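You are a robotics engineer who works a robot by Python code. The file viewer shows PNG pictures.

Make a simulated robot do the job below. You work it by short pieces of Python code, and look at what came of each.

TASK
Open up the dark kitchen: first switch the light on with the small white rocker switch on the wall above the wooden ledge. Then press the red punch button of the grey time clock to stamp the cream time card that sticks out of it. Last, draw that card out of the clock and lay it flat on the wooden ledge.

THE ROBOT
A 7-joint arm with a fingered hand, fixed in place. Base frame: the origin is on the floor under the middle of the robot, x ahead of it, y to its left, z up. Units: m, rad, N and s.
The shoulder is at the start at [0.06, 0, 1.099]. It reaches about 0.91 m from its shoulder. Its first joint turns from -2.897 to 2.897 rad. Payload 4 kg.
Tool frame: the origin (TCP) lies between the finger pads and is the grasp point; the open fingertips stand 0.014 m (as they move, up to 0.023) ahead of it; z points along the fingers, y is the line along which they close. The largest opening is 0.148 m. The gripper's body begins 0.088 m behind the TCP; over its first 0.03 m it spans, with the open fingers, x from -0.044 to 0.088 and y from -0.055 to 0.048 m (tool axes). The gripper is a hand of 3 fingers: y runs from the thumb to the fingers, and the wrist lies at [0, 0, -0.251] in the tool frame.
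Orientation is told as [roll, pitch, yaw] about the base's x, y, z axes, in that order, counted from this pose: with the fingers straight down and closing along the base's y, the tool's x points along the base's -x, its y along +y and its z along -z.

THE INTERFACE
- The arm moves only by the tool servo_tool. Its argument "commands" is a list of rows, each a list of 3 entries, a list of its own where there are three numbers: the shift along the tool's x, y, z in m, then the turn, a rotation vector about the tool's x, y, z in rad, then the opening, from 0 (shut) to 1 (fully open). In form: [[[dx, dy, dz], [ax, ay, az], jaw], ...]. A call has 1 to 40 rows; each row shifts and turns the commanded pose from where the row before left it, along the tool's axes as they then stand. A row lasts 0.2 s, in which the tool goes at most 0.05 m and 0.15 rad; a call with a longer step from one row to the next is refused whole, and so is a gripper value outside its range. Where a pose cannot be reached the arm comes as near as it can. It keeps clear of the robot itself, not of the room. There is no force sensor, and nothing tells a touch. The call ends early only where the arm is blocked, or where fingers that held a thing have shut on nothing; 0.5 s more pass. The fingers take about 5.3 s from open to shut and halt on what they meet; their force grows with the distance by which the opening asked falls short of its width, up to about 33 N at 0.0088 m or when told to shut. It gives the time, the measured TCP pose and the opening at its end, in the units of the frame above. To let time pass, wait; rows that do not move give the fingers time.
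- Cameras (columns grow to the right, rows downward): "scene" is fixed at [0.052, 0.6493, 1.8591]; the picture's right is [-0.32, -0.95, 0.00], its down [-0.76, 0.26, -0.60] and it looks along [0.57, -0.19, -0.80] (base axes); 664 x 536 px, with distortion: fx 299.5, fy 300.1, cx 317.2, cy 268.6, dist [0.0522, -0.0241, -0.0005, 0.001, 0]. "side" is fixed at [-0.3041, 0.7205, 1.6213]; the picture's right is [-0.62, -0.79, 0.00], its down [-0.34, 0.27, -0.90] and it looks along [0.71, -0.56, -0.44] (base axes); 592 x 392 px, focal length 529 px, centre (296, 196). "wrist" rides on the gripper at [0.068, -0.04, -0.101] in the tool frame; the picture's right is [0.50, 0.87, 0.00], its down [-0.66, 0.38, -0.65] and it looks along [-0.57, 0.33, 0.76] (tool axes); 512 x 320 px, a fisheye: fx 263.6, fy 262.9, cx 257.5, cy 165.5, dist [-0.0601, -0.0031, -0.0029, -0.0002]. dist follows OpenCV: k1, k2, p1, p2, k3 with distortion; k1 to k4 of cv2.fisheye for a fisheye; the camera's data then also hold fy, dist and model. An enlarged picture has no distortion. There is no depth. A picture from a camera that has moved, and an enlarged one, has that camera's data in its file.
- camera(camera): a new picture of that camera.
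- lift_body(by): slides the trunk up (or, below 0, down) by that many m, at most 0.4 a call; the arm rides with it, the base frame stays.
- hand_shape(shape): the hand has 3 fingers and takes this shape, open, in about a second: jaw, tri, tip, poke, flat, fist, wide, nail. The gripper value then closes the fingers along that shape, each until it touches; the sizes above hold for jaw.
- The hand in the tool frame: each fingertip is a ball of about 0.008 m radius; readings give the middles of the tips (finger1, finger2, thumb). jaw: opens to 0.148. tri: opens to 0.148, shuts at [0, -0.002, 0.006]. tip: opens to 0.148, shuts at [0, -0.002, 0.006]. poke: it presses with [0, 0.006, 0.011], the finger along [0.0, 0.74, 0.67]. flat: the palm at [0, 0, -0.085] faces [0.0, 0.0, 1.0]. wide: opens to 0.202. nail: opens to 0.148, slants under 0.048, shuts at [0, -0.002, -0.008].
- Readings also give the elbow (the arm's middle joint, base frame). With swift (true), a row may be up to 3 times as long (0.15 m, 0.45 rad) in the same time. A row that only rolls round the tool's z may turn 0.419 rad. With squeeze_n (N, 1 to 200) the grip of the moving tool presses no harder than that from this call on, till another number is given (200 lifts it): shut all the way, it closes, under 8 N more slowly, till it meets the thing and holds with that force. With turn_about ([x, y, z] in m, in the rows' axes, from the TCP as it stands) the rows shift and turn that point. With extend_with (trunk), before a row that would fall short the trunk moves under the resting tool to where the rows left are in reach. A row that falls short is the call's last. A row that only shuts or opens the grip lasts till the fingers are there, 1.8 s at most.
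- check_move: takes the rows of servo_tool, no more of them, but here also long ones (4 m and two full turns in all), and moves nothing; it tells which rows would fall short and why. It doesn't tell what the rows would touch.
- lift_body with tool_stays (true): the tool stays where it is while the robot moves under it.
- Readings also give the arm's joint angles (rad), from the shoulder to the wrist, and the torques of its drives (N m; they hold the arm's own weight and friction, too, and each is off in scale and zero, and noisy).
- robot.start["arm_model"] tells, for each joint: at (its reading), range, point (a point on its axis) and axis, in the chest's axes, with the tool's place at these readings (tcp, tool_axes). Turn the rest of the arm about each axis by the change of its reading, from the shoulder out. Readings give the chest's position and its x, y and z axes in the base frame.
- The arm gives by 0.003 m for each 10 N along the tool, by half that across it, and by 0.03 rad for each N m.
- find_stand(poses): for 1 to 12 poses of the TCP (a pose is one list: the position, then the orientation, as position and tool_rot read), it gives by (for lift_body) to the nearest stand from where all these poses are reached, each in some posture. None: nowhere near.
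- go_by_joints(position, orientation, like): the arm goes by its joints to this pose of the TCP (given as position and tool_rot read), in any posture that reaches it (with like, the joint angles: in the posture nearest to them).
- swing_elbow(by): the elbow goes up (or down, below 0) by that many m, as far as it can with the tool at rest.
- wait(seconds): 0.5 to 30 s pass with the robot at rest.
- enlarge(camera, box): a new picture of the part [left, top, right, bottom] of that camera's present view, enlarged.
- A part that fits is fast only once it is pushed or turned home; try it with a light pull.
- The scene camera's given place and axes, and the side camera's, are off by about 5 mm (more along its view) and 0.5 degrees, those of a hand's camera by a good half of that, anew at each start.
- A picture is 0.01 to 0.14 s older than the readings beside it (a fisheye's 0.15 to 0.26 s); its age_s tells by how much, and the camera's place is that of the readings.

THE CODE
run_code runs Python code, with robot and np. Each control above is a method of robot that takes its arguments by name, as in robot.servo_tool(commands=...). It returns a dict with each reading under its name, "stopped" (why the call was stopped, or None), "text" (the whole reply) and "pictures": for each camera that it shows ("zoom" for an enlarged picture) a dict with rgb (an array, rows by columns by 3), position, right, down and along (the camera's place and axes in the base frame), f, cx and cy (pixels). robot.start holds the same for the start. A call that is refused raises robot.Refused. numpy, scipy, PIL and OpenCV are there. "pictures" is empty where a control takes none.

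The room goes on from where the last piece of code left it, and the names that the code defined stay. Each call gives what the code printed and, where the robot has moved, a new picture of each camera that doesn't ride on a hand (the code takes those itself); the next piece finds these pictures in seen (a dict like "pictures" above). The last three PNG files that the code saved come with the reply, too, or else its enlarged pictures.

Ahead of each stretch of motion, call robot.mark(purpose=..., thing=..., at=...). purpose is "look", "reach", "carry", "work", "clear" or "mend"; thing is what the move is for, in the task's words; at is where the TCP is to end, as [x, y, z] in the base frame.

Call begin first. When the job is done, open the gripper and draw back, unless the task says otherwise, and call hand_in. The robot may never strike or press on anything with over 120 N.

Request:
begin()

```text
The code runs in /workdir/runs/start0.
time_s: 0.0
position: [0.3195, 0.0464, 1.3362]
tool_rot: [0.001, -0.001, 0.0]
width: 0.1479
shape: jaw
fingertips: [[0.0711, 0.0408, 0.0057], [-0.0705, 0.0414, 0.0062], [-0.0003, -0.0823, 0.0058]]
joint angles: [-0.161, -0.18, 0.014, 1.384, 0.002, 1.937, -1.396]
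joint torques: [0.17, -4.3, 0.02, -5.29, 0.0, 0.12, -0.04]
elbow: [0.0417, -0.0017, 1.4356]
trunk travel left (down, up): [-0.534, 0.056]
chest position: [-0.0004, 0.0013, 1.0983]
chest axes: [[1.0, -0.0002, 0.0], [0.0002, 1.0, -0.0001], [0.0, 0.0001, 1.0]]
at 0 s; pictures: scene, side
```

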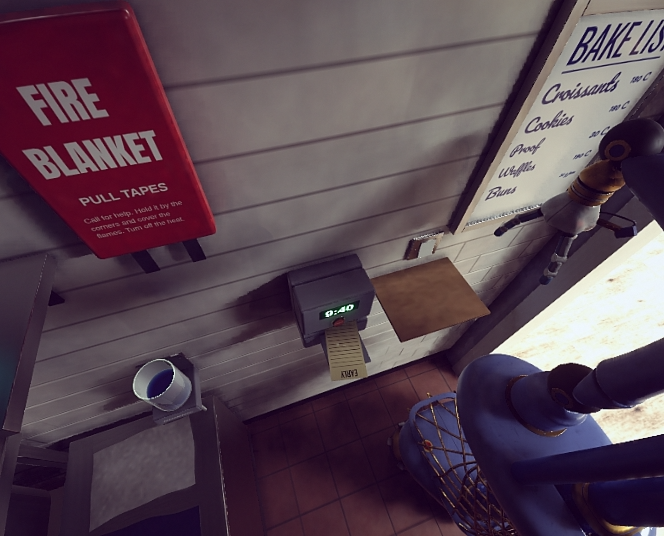

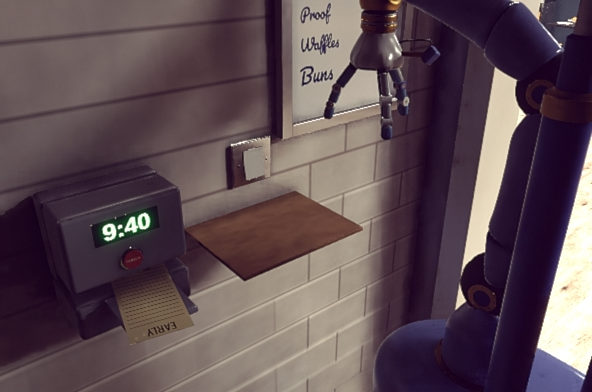

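```python
import pprint
from PIL import Image
s=robot.start
print({k:v for k,v in s.items() if k not in('pictures','text')})
for k,p in s['pictures'].items():
    print(k,{a:b for a,b in p.items() if a!='rgb'})
z1=robot.enlarge(camera='side',box=[200,120,300,200])
z2=robot.enlarge(camera='side',box=[20,160,240,360])
z3=robot.enlarge(camera='scene',box=[270,240,400,400])
for z in (z1,z2,z3): print(z['text'], {a:b for a,b in z['pictures']['zoom'].items() if a!='rgb'}, z['pictures']['zoom']['rgb'].shape)
```

```text
{'stopped': None, 'time_s': 0.0, 'position': [0.3195, 0.0464, 1.3362], 'tool_rot': [0.001, -0.001, 0.0], 'width': 0.1479, 'shape': 'jaw', 'fingertips': [[0.0711, 0.0408, 0.0057], [-0.0705, 0.0414, 0.0062], [-0.0003, -0.0823, 0.0058]], 'joint angles': [-0.161, -0.18, 0.014, 1.384, 0.002, 1.937, -1.396], 'joint torques': [0.17, -4.3, 0.02, -5.29, 0.0, 0.12, -0.04], 'elbow': [0.0417, -0.0017, 1.4356], 'trunk travel left (down, up)': [-0.534, 0.056], 'chest position': [-0.0004, 0.0013, 1.0983], 'chest axes': [[1.0, -0.0002, 0.0], [0.0002, 1.0, -0.0001], [0.0, 0.0001, 1.0]], 'arm_model': {'at': [-0.16022, -0.17942, 0.01326, 1.38352, 0.00244, 1.93749, -1.39644], 'range': [[-2.86234, 2.86234], [-1.46608, 2.05949], [-2.56563, 2.56563], [0.03491, 2.56563], [-2.86234, 2.86234], [-2.00713, 2.00713], [-3.00197, 3.00197]], 'point': [[0.06, -0.0001, -0.1617], [0.06, -0.0001, 0.0002], [0.0422, -0.003, 0.0996], [0.0361, -0.0035, 0.3379], [0.1183, 0.0111, 0.4091], [0.3205, 0.0466, 0.488], [0.3205, 0.0466, 0.418]], 'axis': [[0.0, 0.0001, -1.0], [-0.1595, 0.9872, 0.0001], [-0.1762, -0.0285, 0.9839], [-0.1723, 0.985, -0.0023], [0.9194, 0.1617, 0.3586], [-0.1732, 0.9849, 0.0], [0.0001, 0.0, -1.0]], 'slides': [False, False, False, False, False, False, False], 'tcp': [0.3205, 0.0466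, 0.2373], 'tool_axes': [[-1.0, 0.0002, -0.0001], [0.0002, 1.0, 0.0], [0.0001, 0.0, -1.0]]}}
scene {'position': array([0.052 , 0.6493, 1.8591]), 'right': array([-0.3196, -0.9476,  0.    ]), 'down': array([-0.7602,  0.2564, -0.597 ]), 'along': array([ 0.5657, -0.1908, -0.8022]), 'f': 299.5, 'cx': 317.2, 'cy': 268.6, 'fy': 300.1, 'dist': array([ 0.0522, -0.0241, -0.0005,  0.001 ,  0.    ]), 'model': 'radial', 'age_s': 0.098}
wrist {'position': array([0.253 , 0.0076, 1.4378]), 'right': array([-5.00e-01,  8.66e-01,  3.00e-04]), 'down': array([0.6569, 0.379 , 0.6518]), 'along': array([ 0.5643,  0.3262, -0.7583]), 'f': 263.6, 'cx': 257.5, 'cy': 165.5, 'fy': 262.9, 'dist': array([-0.0601, -0.0031, -0.0029, -0.0002]), 'model': 'fisheye', 'age_s': 0.235}
side {'position': array([-0.3041,  0.7205,  1.6213]), 'right': array([-0.6179, -0.7862,  0.    ]), 'down': array([-0.3421,  0.2688, -0.9004]), 'along': array([ 0.7079, -0.5564, -0.4351]), 'f': 528.6, 'cx': 296.0, 'cy': 196.0, 'age_s': 0.109}
4.90 times; it has an f, cx and cy of its own {'position': array([-0.3041,  0.7205,  1.6213]), 'right': array([-0.6179, -0.7862,  0.    ]), 'down': array([-0.3421,  0.2688, -0.9004]), 'along': array([ 0.7079, -0.5564, -0.4351]), 'f': 2590.0, 'cx': 521.4, 'cy': 372.4, 'age_s': 0.109} (392, 592, 3)
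1.96 times; it has an f, cx and cy of its own {'position': array([-0.3041,  0.7205,  1.6213]), 'right': array([-0.6179, -0.7862,  0.    ]), 'down': array([-0.3421,  0.2688, -0.9004]), 'along': array([ 0.7079, -0.5564, -0.4351]), 'f': 1036.0, 'cx': 580.2, 'cy': 70.6, 'age_s': 0.109} (392, 592, 3)
3.38 times; it has an f, cx and cy of its own {'position': array([0.052 , 0.6493, 1.8591]), 'right': array([-0.3196, -0.9476,  0.    ]), 'down': array([-0.7602,  0.2564, -0.597 ]), 'along': array([ 0.5657, -0.1908, -0.8022]), 'f': 1013.3, 'cx': 272.4, 'cy': 96.4, 'age_s': 0.098} (536, 664, 3)
at 0 s; pictures: 002_zoom.png, 003_zoom.png, 004_zoom.png
```

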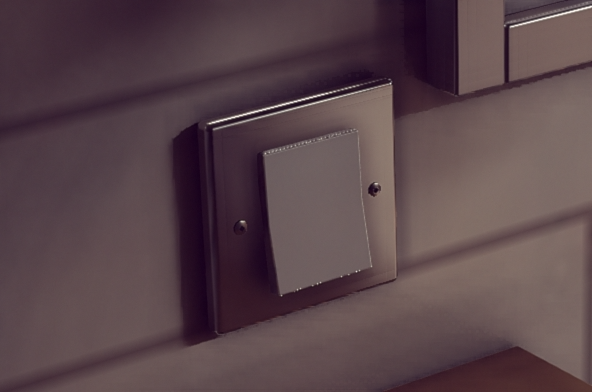

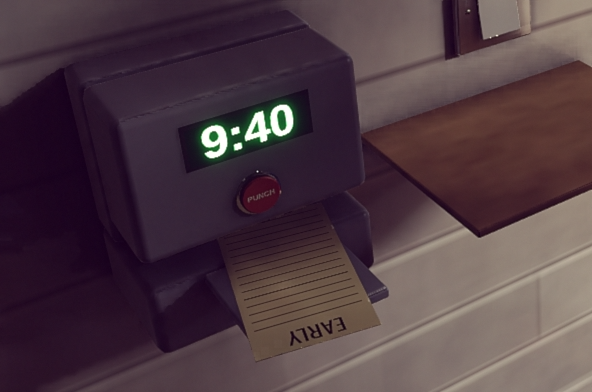

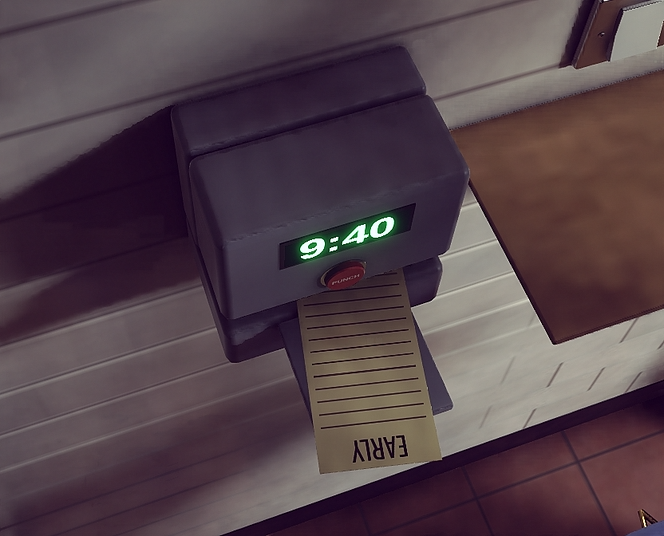

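```python
import cv2
Z={}
def zoom(name,cam,box,gain=1.0,save=True):
    z=robot.enlarge(camera=cam,box=box)['pictures']['zoom']
    Z[name]=z
    if save:
        im=np.clip(255*(z['rgb']/255.)**(1/gain),0,255).astype(np.uint8)
        Image.fromarray(im).resize((im.shape[1]*2,im.shape[0]*2),Image.BICUBIC).save(name+'.png')
    return z
Z['sw_side']=z1['pictures']['zoom'];Z['ck_side']=z2['pictures']['zoom'];Z['ck_scene']=z3['pictures']['zoom']
zoom('sw_scene','scene',[385,215,465,280],1.4)
zoom('sw_side2','side',[215,130,285,195],1.4)
w=robot.camera(camera='wrist')['pictures']['wrist']; Z['w0']=w
Image.fromarray(w['rgb']).resize((1024,640),Image.BICUBIC).save('w0.png')
```

```text
at 0 s; pictures: sw_scene.png, sw_side2.png, w0.png
```

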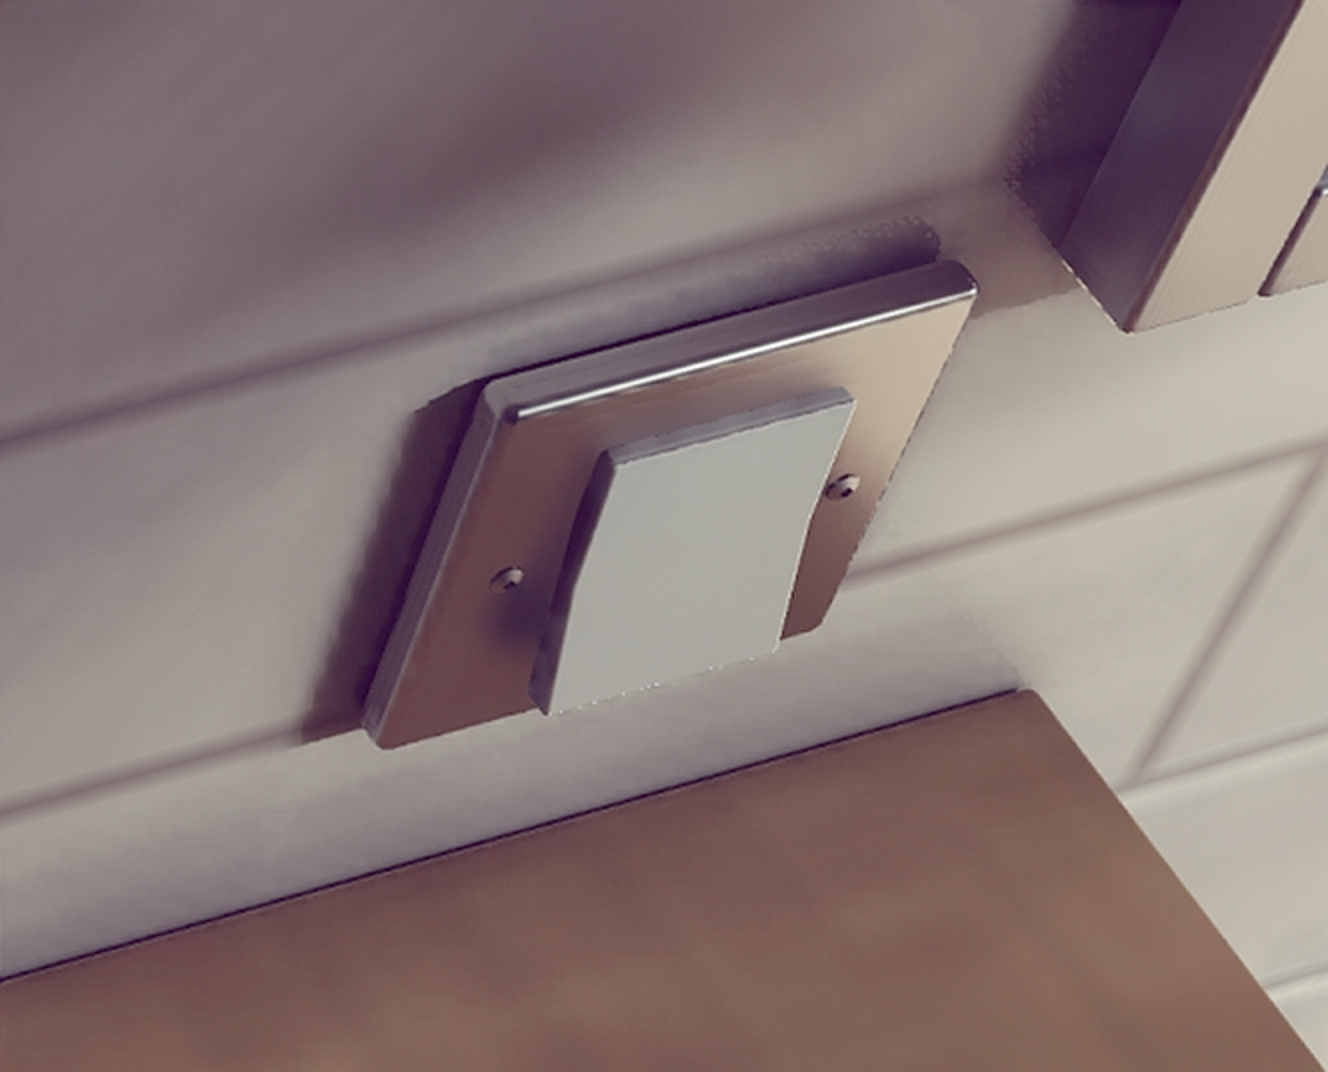

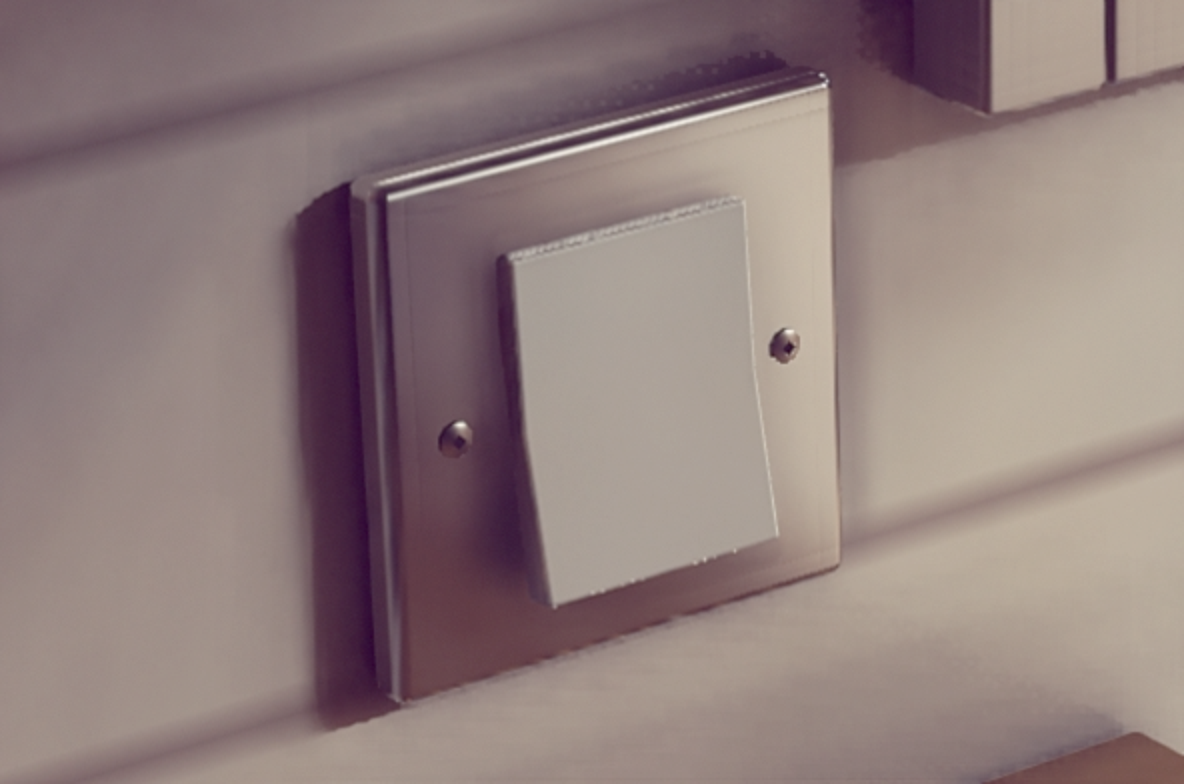

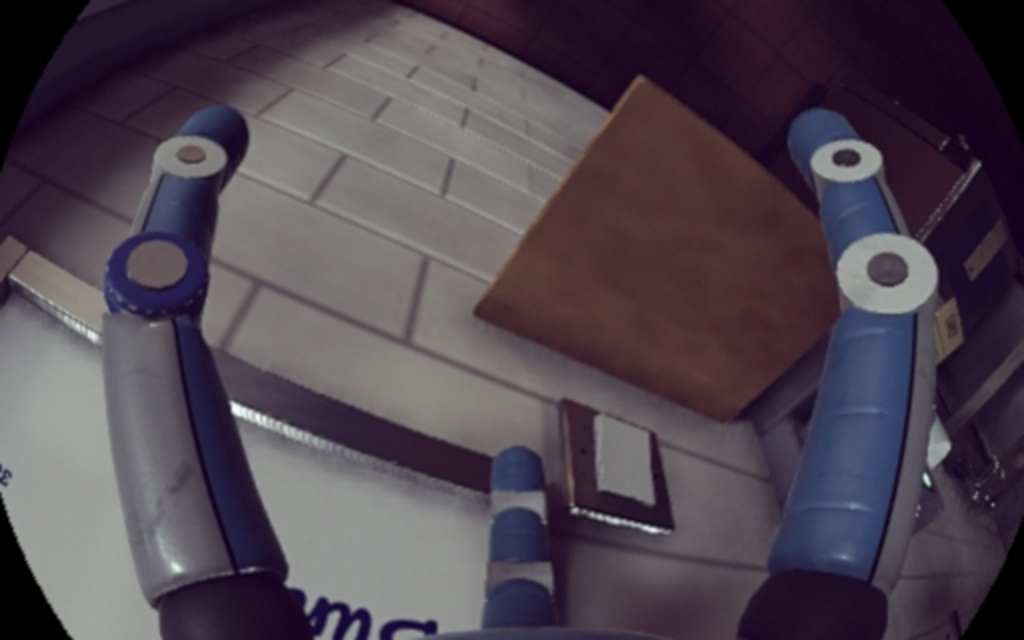

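```python
zoom('sw_w','wrist',[265,190,350,275],1.6)
zoom('lg_scene','scene',[360,235,500,350],1.4)
zoom('lg_side','side',[175,170,375,295],1.4)
```

```text
at 0 s; pictures: sw_w.png, lg_scene.png, lg_side.png
```

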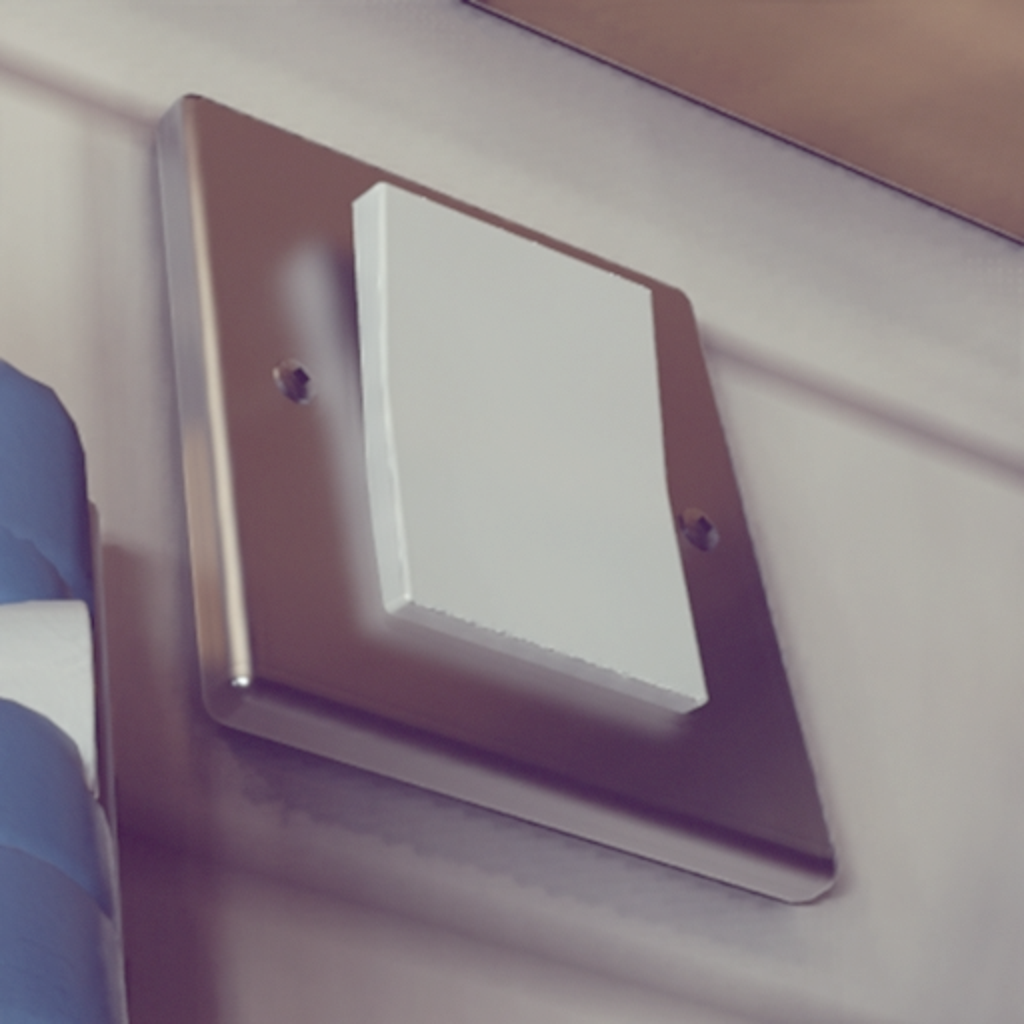

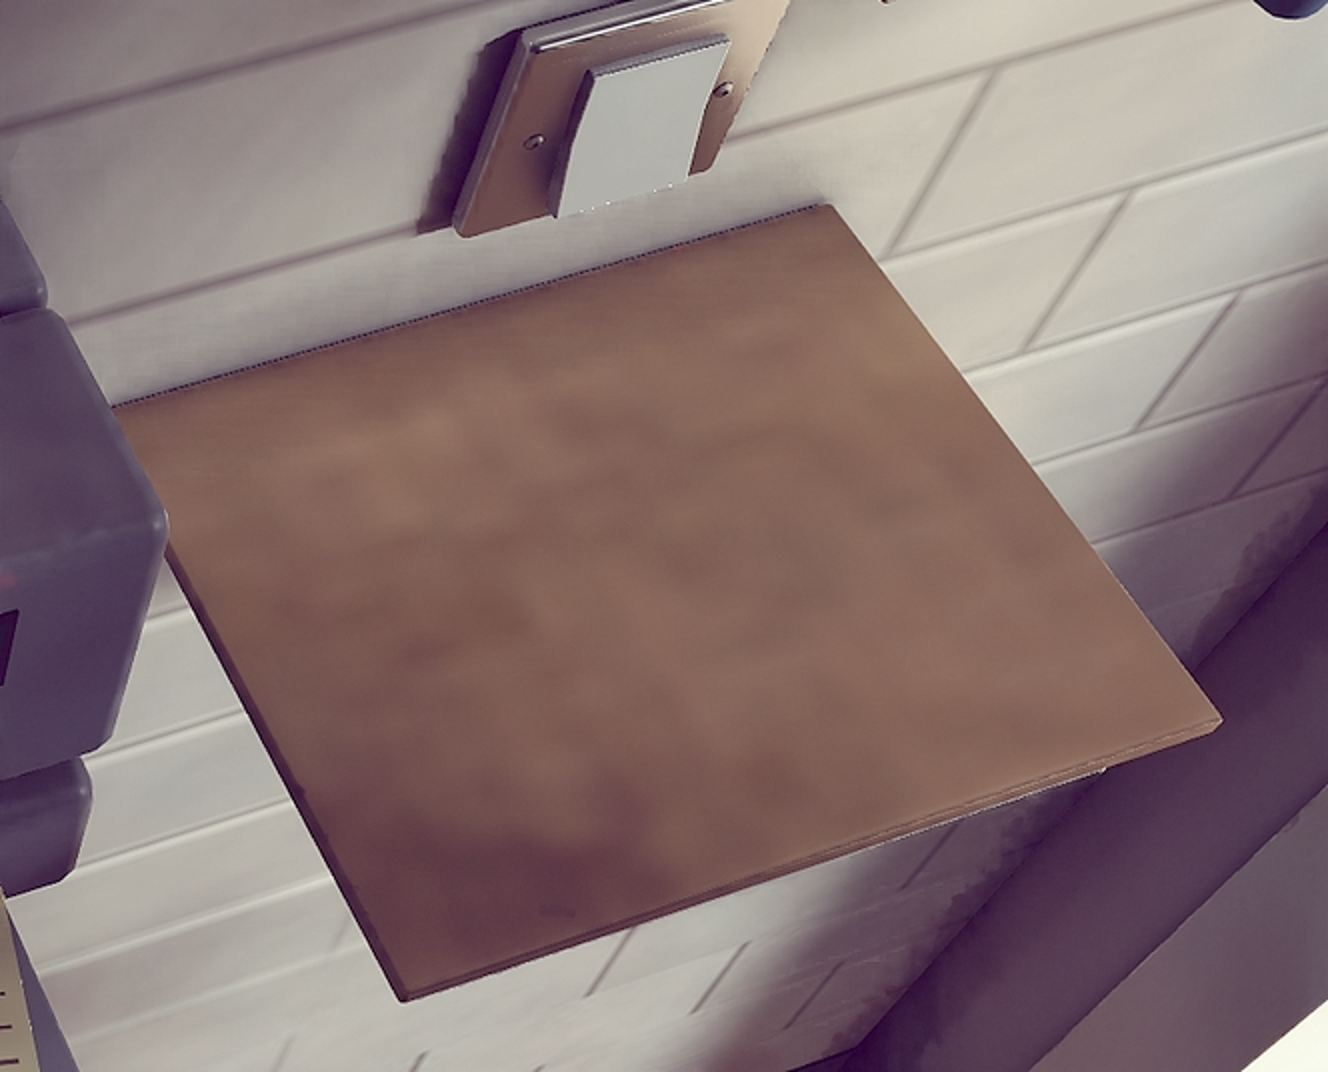

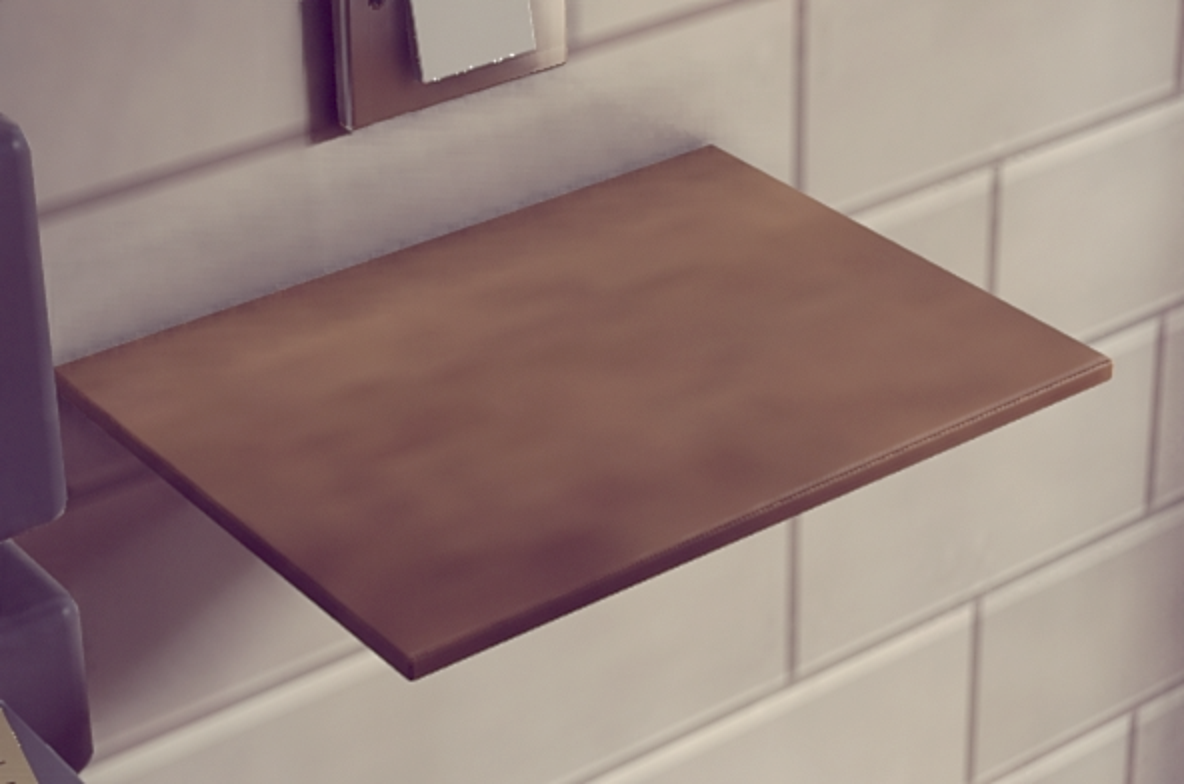

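```python
zoom('cd_scene','scene',[295,295,395,390],1.7)
zoom('cd_side','side',[70,235,220,355],1.7)
zoom('lg_w','wrist',[225,25,440,225],1.6)
```

```text
at 0 s; pictures: cd_scene.png, cd_side.png, lg_w.png
```

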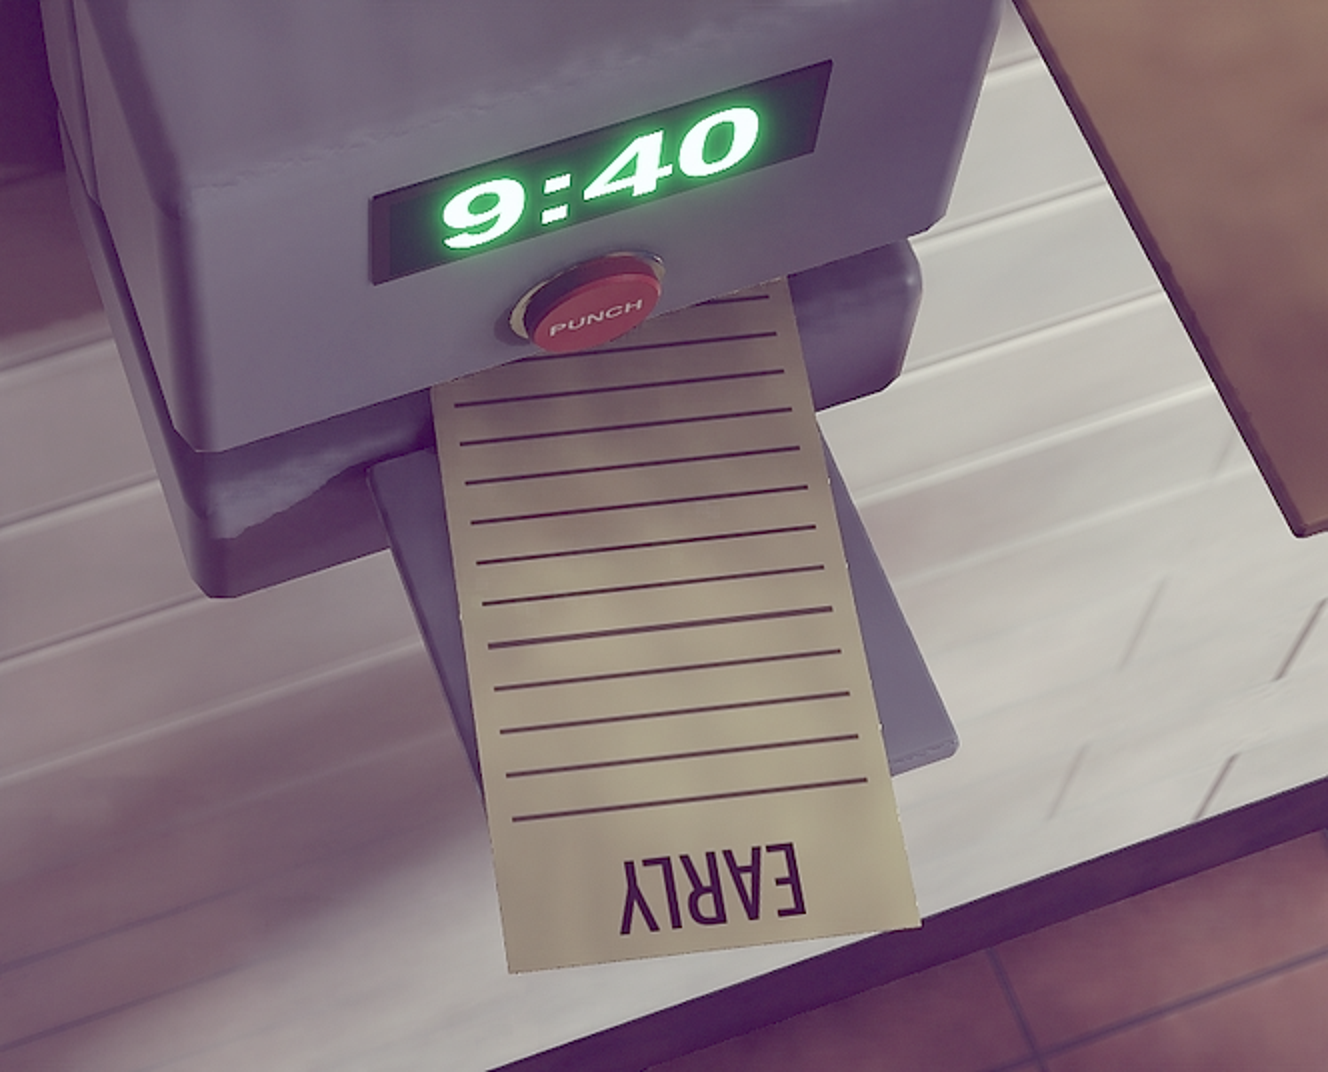

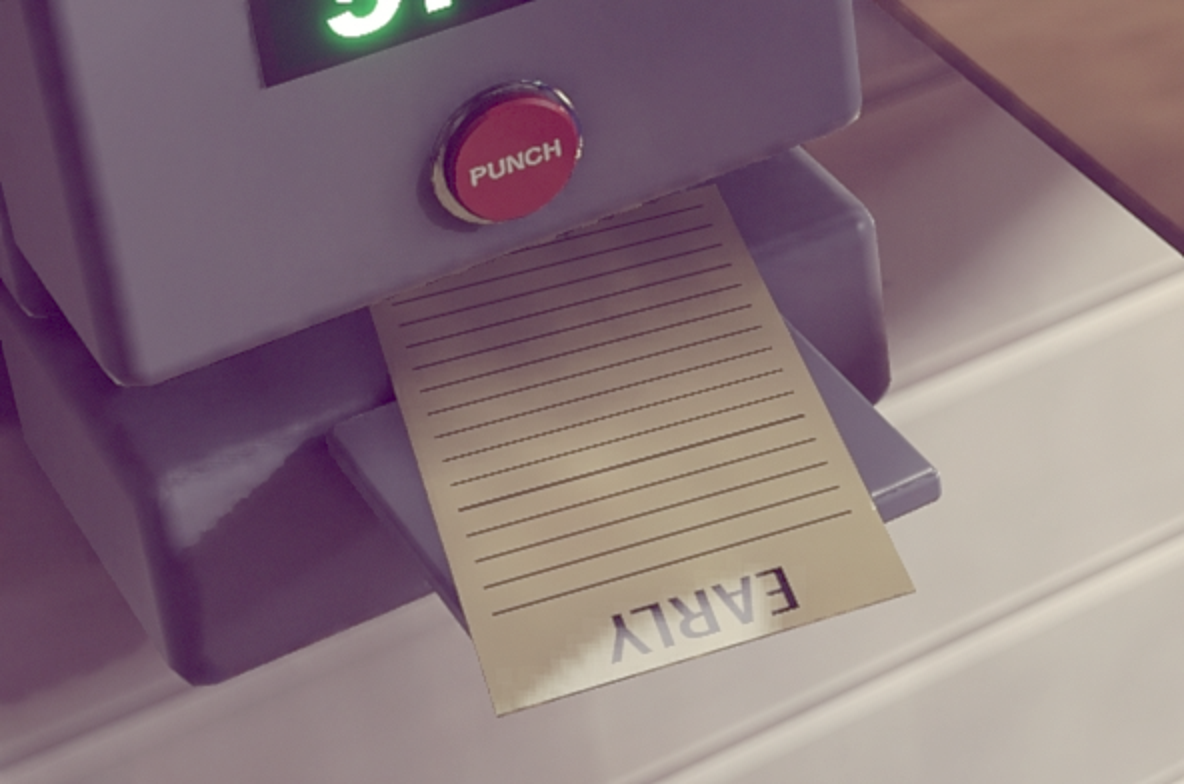

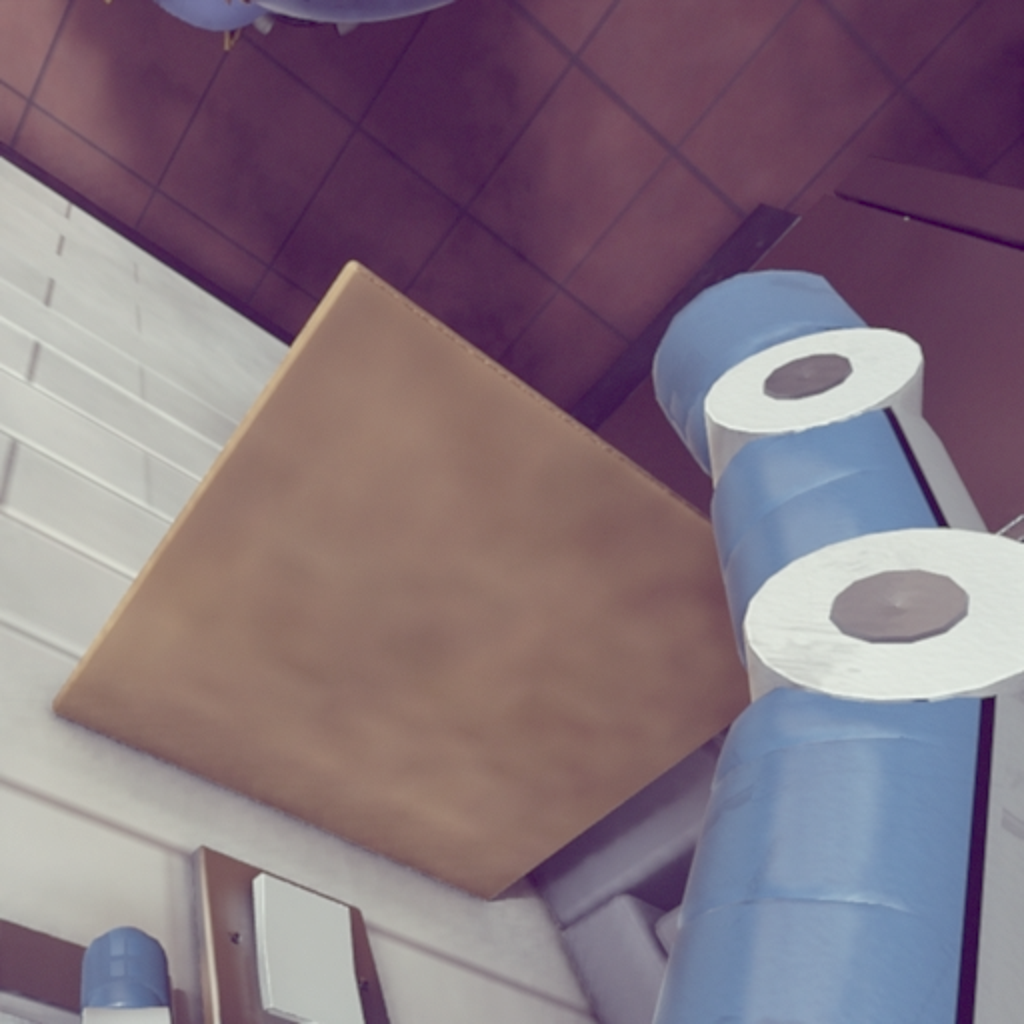

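```python
from scipy.spatial.transform import Rotation as Rot
np.set_printoptions(precision=4,suppress=True,linewidth=150)
def ray(name,u,v,sc=2):
    z=Z[name]
    u=u/sc; v=v/sc
    d=z['right']*(u-z['cx'])/z['f']+z['down']*(v-z['cy'])/z.get('fy',z['f'])+z['along']
    return np.array(z['position']),d/np.linalg.norm(d)
def tri(obs,rayf=ray):
    A=np.zeros((3,3));b=np.zeros(3);rs=[rayf(*o) for o in obs]
    for p,d in rs:
        M=np.eye(3)-np.outer(d,d);A+=M;b+=M@p
    X=np.linalg.solve(A,b)
    return X,[round(float(np.linalg.norm(np.cross(X-p,d)))*1000,1) for p,d in rs]
OBS={
'scrL':[('sw_scene',507,580),('sw_side2',456,439),('sw_w',699,529)],
'scrR':[('sw_scene',842,488),('sw_side2',785,345),('sw_w',294,381)],
'rTL':[('sw_scene',614,464),('sw_side2',513,262),('sw_w',707,700)],
'rTR':[('sw_scene',855,401),('sw_side2',745,201),('sw_w',410,600)],
'rBL':[('sw_scene',549,715),('sw_side2',555,606),('sw_w',651,290)],
'rBR':[('sw_scene',778,650),('sw_side2',778,535),('sw_w',383,183)],
'lgBR':[('lg_scene',829,204),('lg_side',712,145),('lg_w',54,708)],
'lgFR':[('lg_scene',1222,718),('lg_side',1111,360),('lg_w',353,262)],
'lgFL':[('lg_scene',404,994),('lg_side',412,659)],
'lgBL':[('lg_side',55,368),('lg_w',492,900)],
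'btn':[('cd_scene',597,315),('cd_side',517,161)],
'cdL':[('cd_scene',509,973),('cd_side',498,715)],
'cdR':[('cd_scene',921,927),('cd_side',915,592)],
'l1L':[('cd_scene',513,820),('cd_side',493,614)],
'l1R':[('cd_scene',867,780),('cd_side',851,512)],
'l5L':[('cd_scene',488,647),('cd_side',459,510)],
'l5R':[('cd_scene',832,608),('cd_side',804,415)],
'l11L':[('cd_scene',455,406),('cd_side',414,368)],
'l11R':[('cd_scene',784,371),('cd_side',741,284)],
'trayR':[('cd_scene',958,741),('cd_side',938,470)],
'dispBL':[('cd_scene',374,284),('cd_side',266,87)],
}
for k,o in OBS.items(): print(k,*tri(o))
print({a:b for a,b in Z['sw_w'].items() if a!='rgb'})
zoom('h_scene','scene',[480,185,620,295],1.6)
zoom('h_side','side',[305,40,450,150],1.6)
```

```text
scrL [0.463  0.2421 1.2456] [6.0, 7.6, 2.7]
scrR [0.4634 0.18   1.2455] [6.1, 8.0, 2.9]
rTL [0.46   0.2328 1.2733] [5.8, 7.2, 2.5]
rTR [0.4599 0.1898 1.2733] [6.0, 7.5, 2.5]
rBL [0.4525 0.2322 1.2189] [5.8, 7.6, 2.7]
rBR [0.4529 0.1893 1.219 ] [6.1, 8.2, 3.1]
lgBR [0.4711 0.1019 1.1519] [5.5, 9.1, 4.4]
lgFR [0.2733 0.1013 1.1533] [4.5, 9.3, 5.1]
lgFL [0.2688 0.3644 1.1614] [4.4, 4.4]
lgBL [0.4724 0.3634 1.1511] [4.0, 4.0]
btn [0.3419 0.5023 1.2113] [5.1, 5.1]
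cdL [0.2356 0.5584 1.1597] [4.5, 4.5]
cdR [0.2176 0.477  1.1602] [4.7, 4.7]
l1L [0.2639 0.5474 1.1603] [4.8, 4.8]
l1R [0.2484 0.4754 1.1607] [4.8, 4.8]
l5L [0.2999 0.5398 1.1605] [4.9, 4.9]
l5R [0.2845 0.4678 1.161 ] [5.0, 5.0]
l11L [0.3537 0.5283 1.161 ] [5.2, 5.2]
l11R [0.3381 0.4565 1.1616] [5.2, 5.2]
trayR [0.2499 0.4541 1.1605] [4.7, 4.7]
dispBL [0.347  0.5498 1.2455] [5.1, 5.1]
{'position': array([0.253 , 0.0076, 1.4378]), 'right': array([-0.5   ,  0.866 ,  0.0003]), 'down': array([0.6569, 0.379 , 0.6518]), 'along': array([ 0.5643,  0.3262, -0.7583]), 'f': 1343.4, 'cx': -31.9, 'cy': -125.7, 'age_s': 0.235}
at 0 s; pictures: h_scene.png, h_side.png
```

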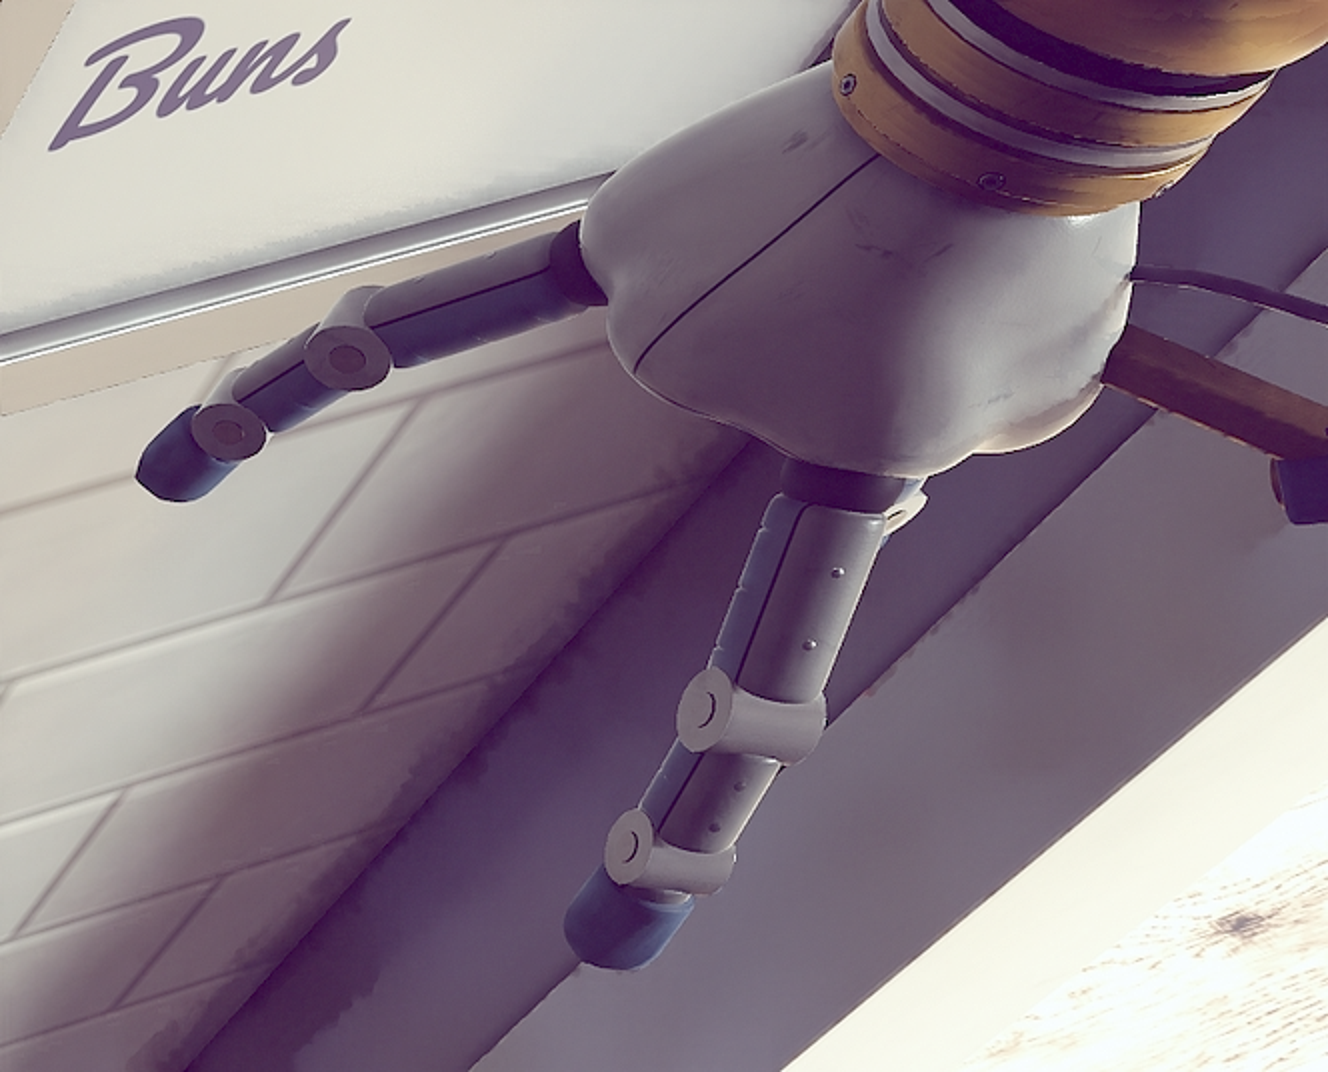

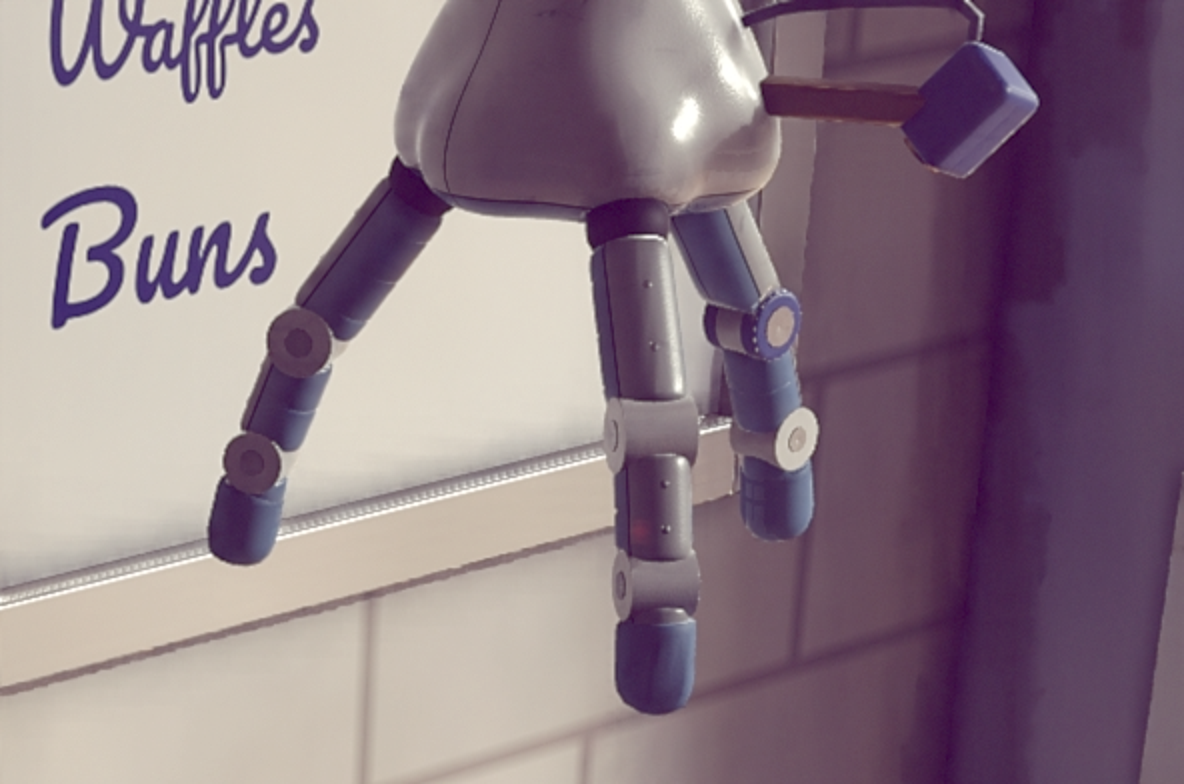

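```python
R0=np.diag([-1.,1,-1])
def rpy2R(r): return Rot.from_euler('xyz',r).as_matrix()@R0
def R2rpy(R): return Rot.from_matrix(R@R0).as_euler('xyz')
def tips(r): return np.array(r['position'])+np.array(r['fingertips'])@rpy2R(r['tool_rot']).T
def proj(name,X,sc=2):
    z=Z[name];d=np.array(X)-z['position']
    return np.array([z['cx']+z['f']*(d@z['right'])/(d@z['along']),z['cy']+z['f']*(d@z['down'])/(d@z['along'])])*sc
T0=tips(s);print(T0)
zoom('t1_w','wrist',[380,35,460,115],1.6)
zoom('t2_w','wrist',[225,205,295,275],1.6)
zoom('t3_w','wrist',[65,35,145,115],1.6)
for n in ['h_scene','h_side','t1_w','t2_w','t3_w']:
    print(n,[proj(n,t) for t in T0], [2*Z[n]['f']*0.008/((t-Z[n]['position'])@Z[n]['along']) for t in T0])
```

```text
[[ 0.2484  0.0872  1.3305]
 [ 0.39    0.0878  1.3301]
 [ 0.3198 -0.0359  1.3303]]
h_scene [array([586.6236, 916.3485]), array([156.6644, 463.735 ]), array([784.4686, 546.2461])] [np.float64(37.01494931527678), np.float64(32.90340075492527), np.float64(33.66147778199536)]
h_side [array([688.8921, 690.1308]), array([277.3639, 547.376 ]), array([807.8729, 522.3604])] [np.float64(34.641802895613175), np.float64(31.068633513748804), np.float64(30.47050736200229)]
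t1_w [array([228.4704, 652.6722]), array([-727.1371, 1615.5091]), array([-1693.1892,   656.066 ])] [np.float64(108.1599434229049), np.float64(61.20483758599041), np.float64(107.90143280939738)]
t2_w [array([ 2796.0311, -1913.8919]), array([492.426 , 407.1404]), array([-1836.357 , -1905.7108])] [np.float64(260.7323572600724), np.float64(147.5415118989026), np.float64(260.1091868006258)]
t3_w [array([2817.4289,  634.9814]), array([1763.5889, 1696.7939]), array([698.2307, 638.724 ])] [np.float64(119.27833354036815), np.float64(67.49643907746189), np.float64(118.99324911626567)]
at 0 s; pictures: t1_w.png, t2_w.png, t3_w.png
```

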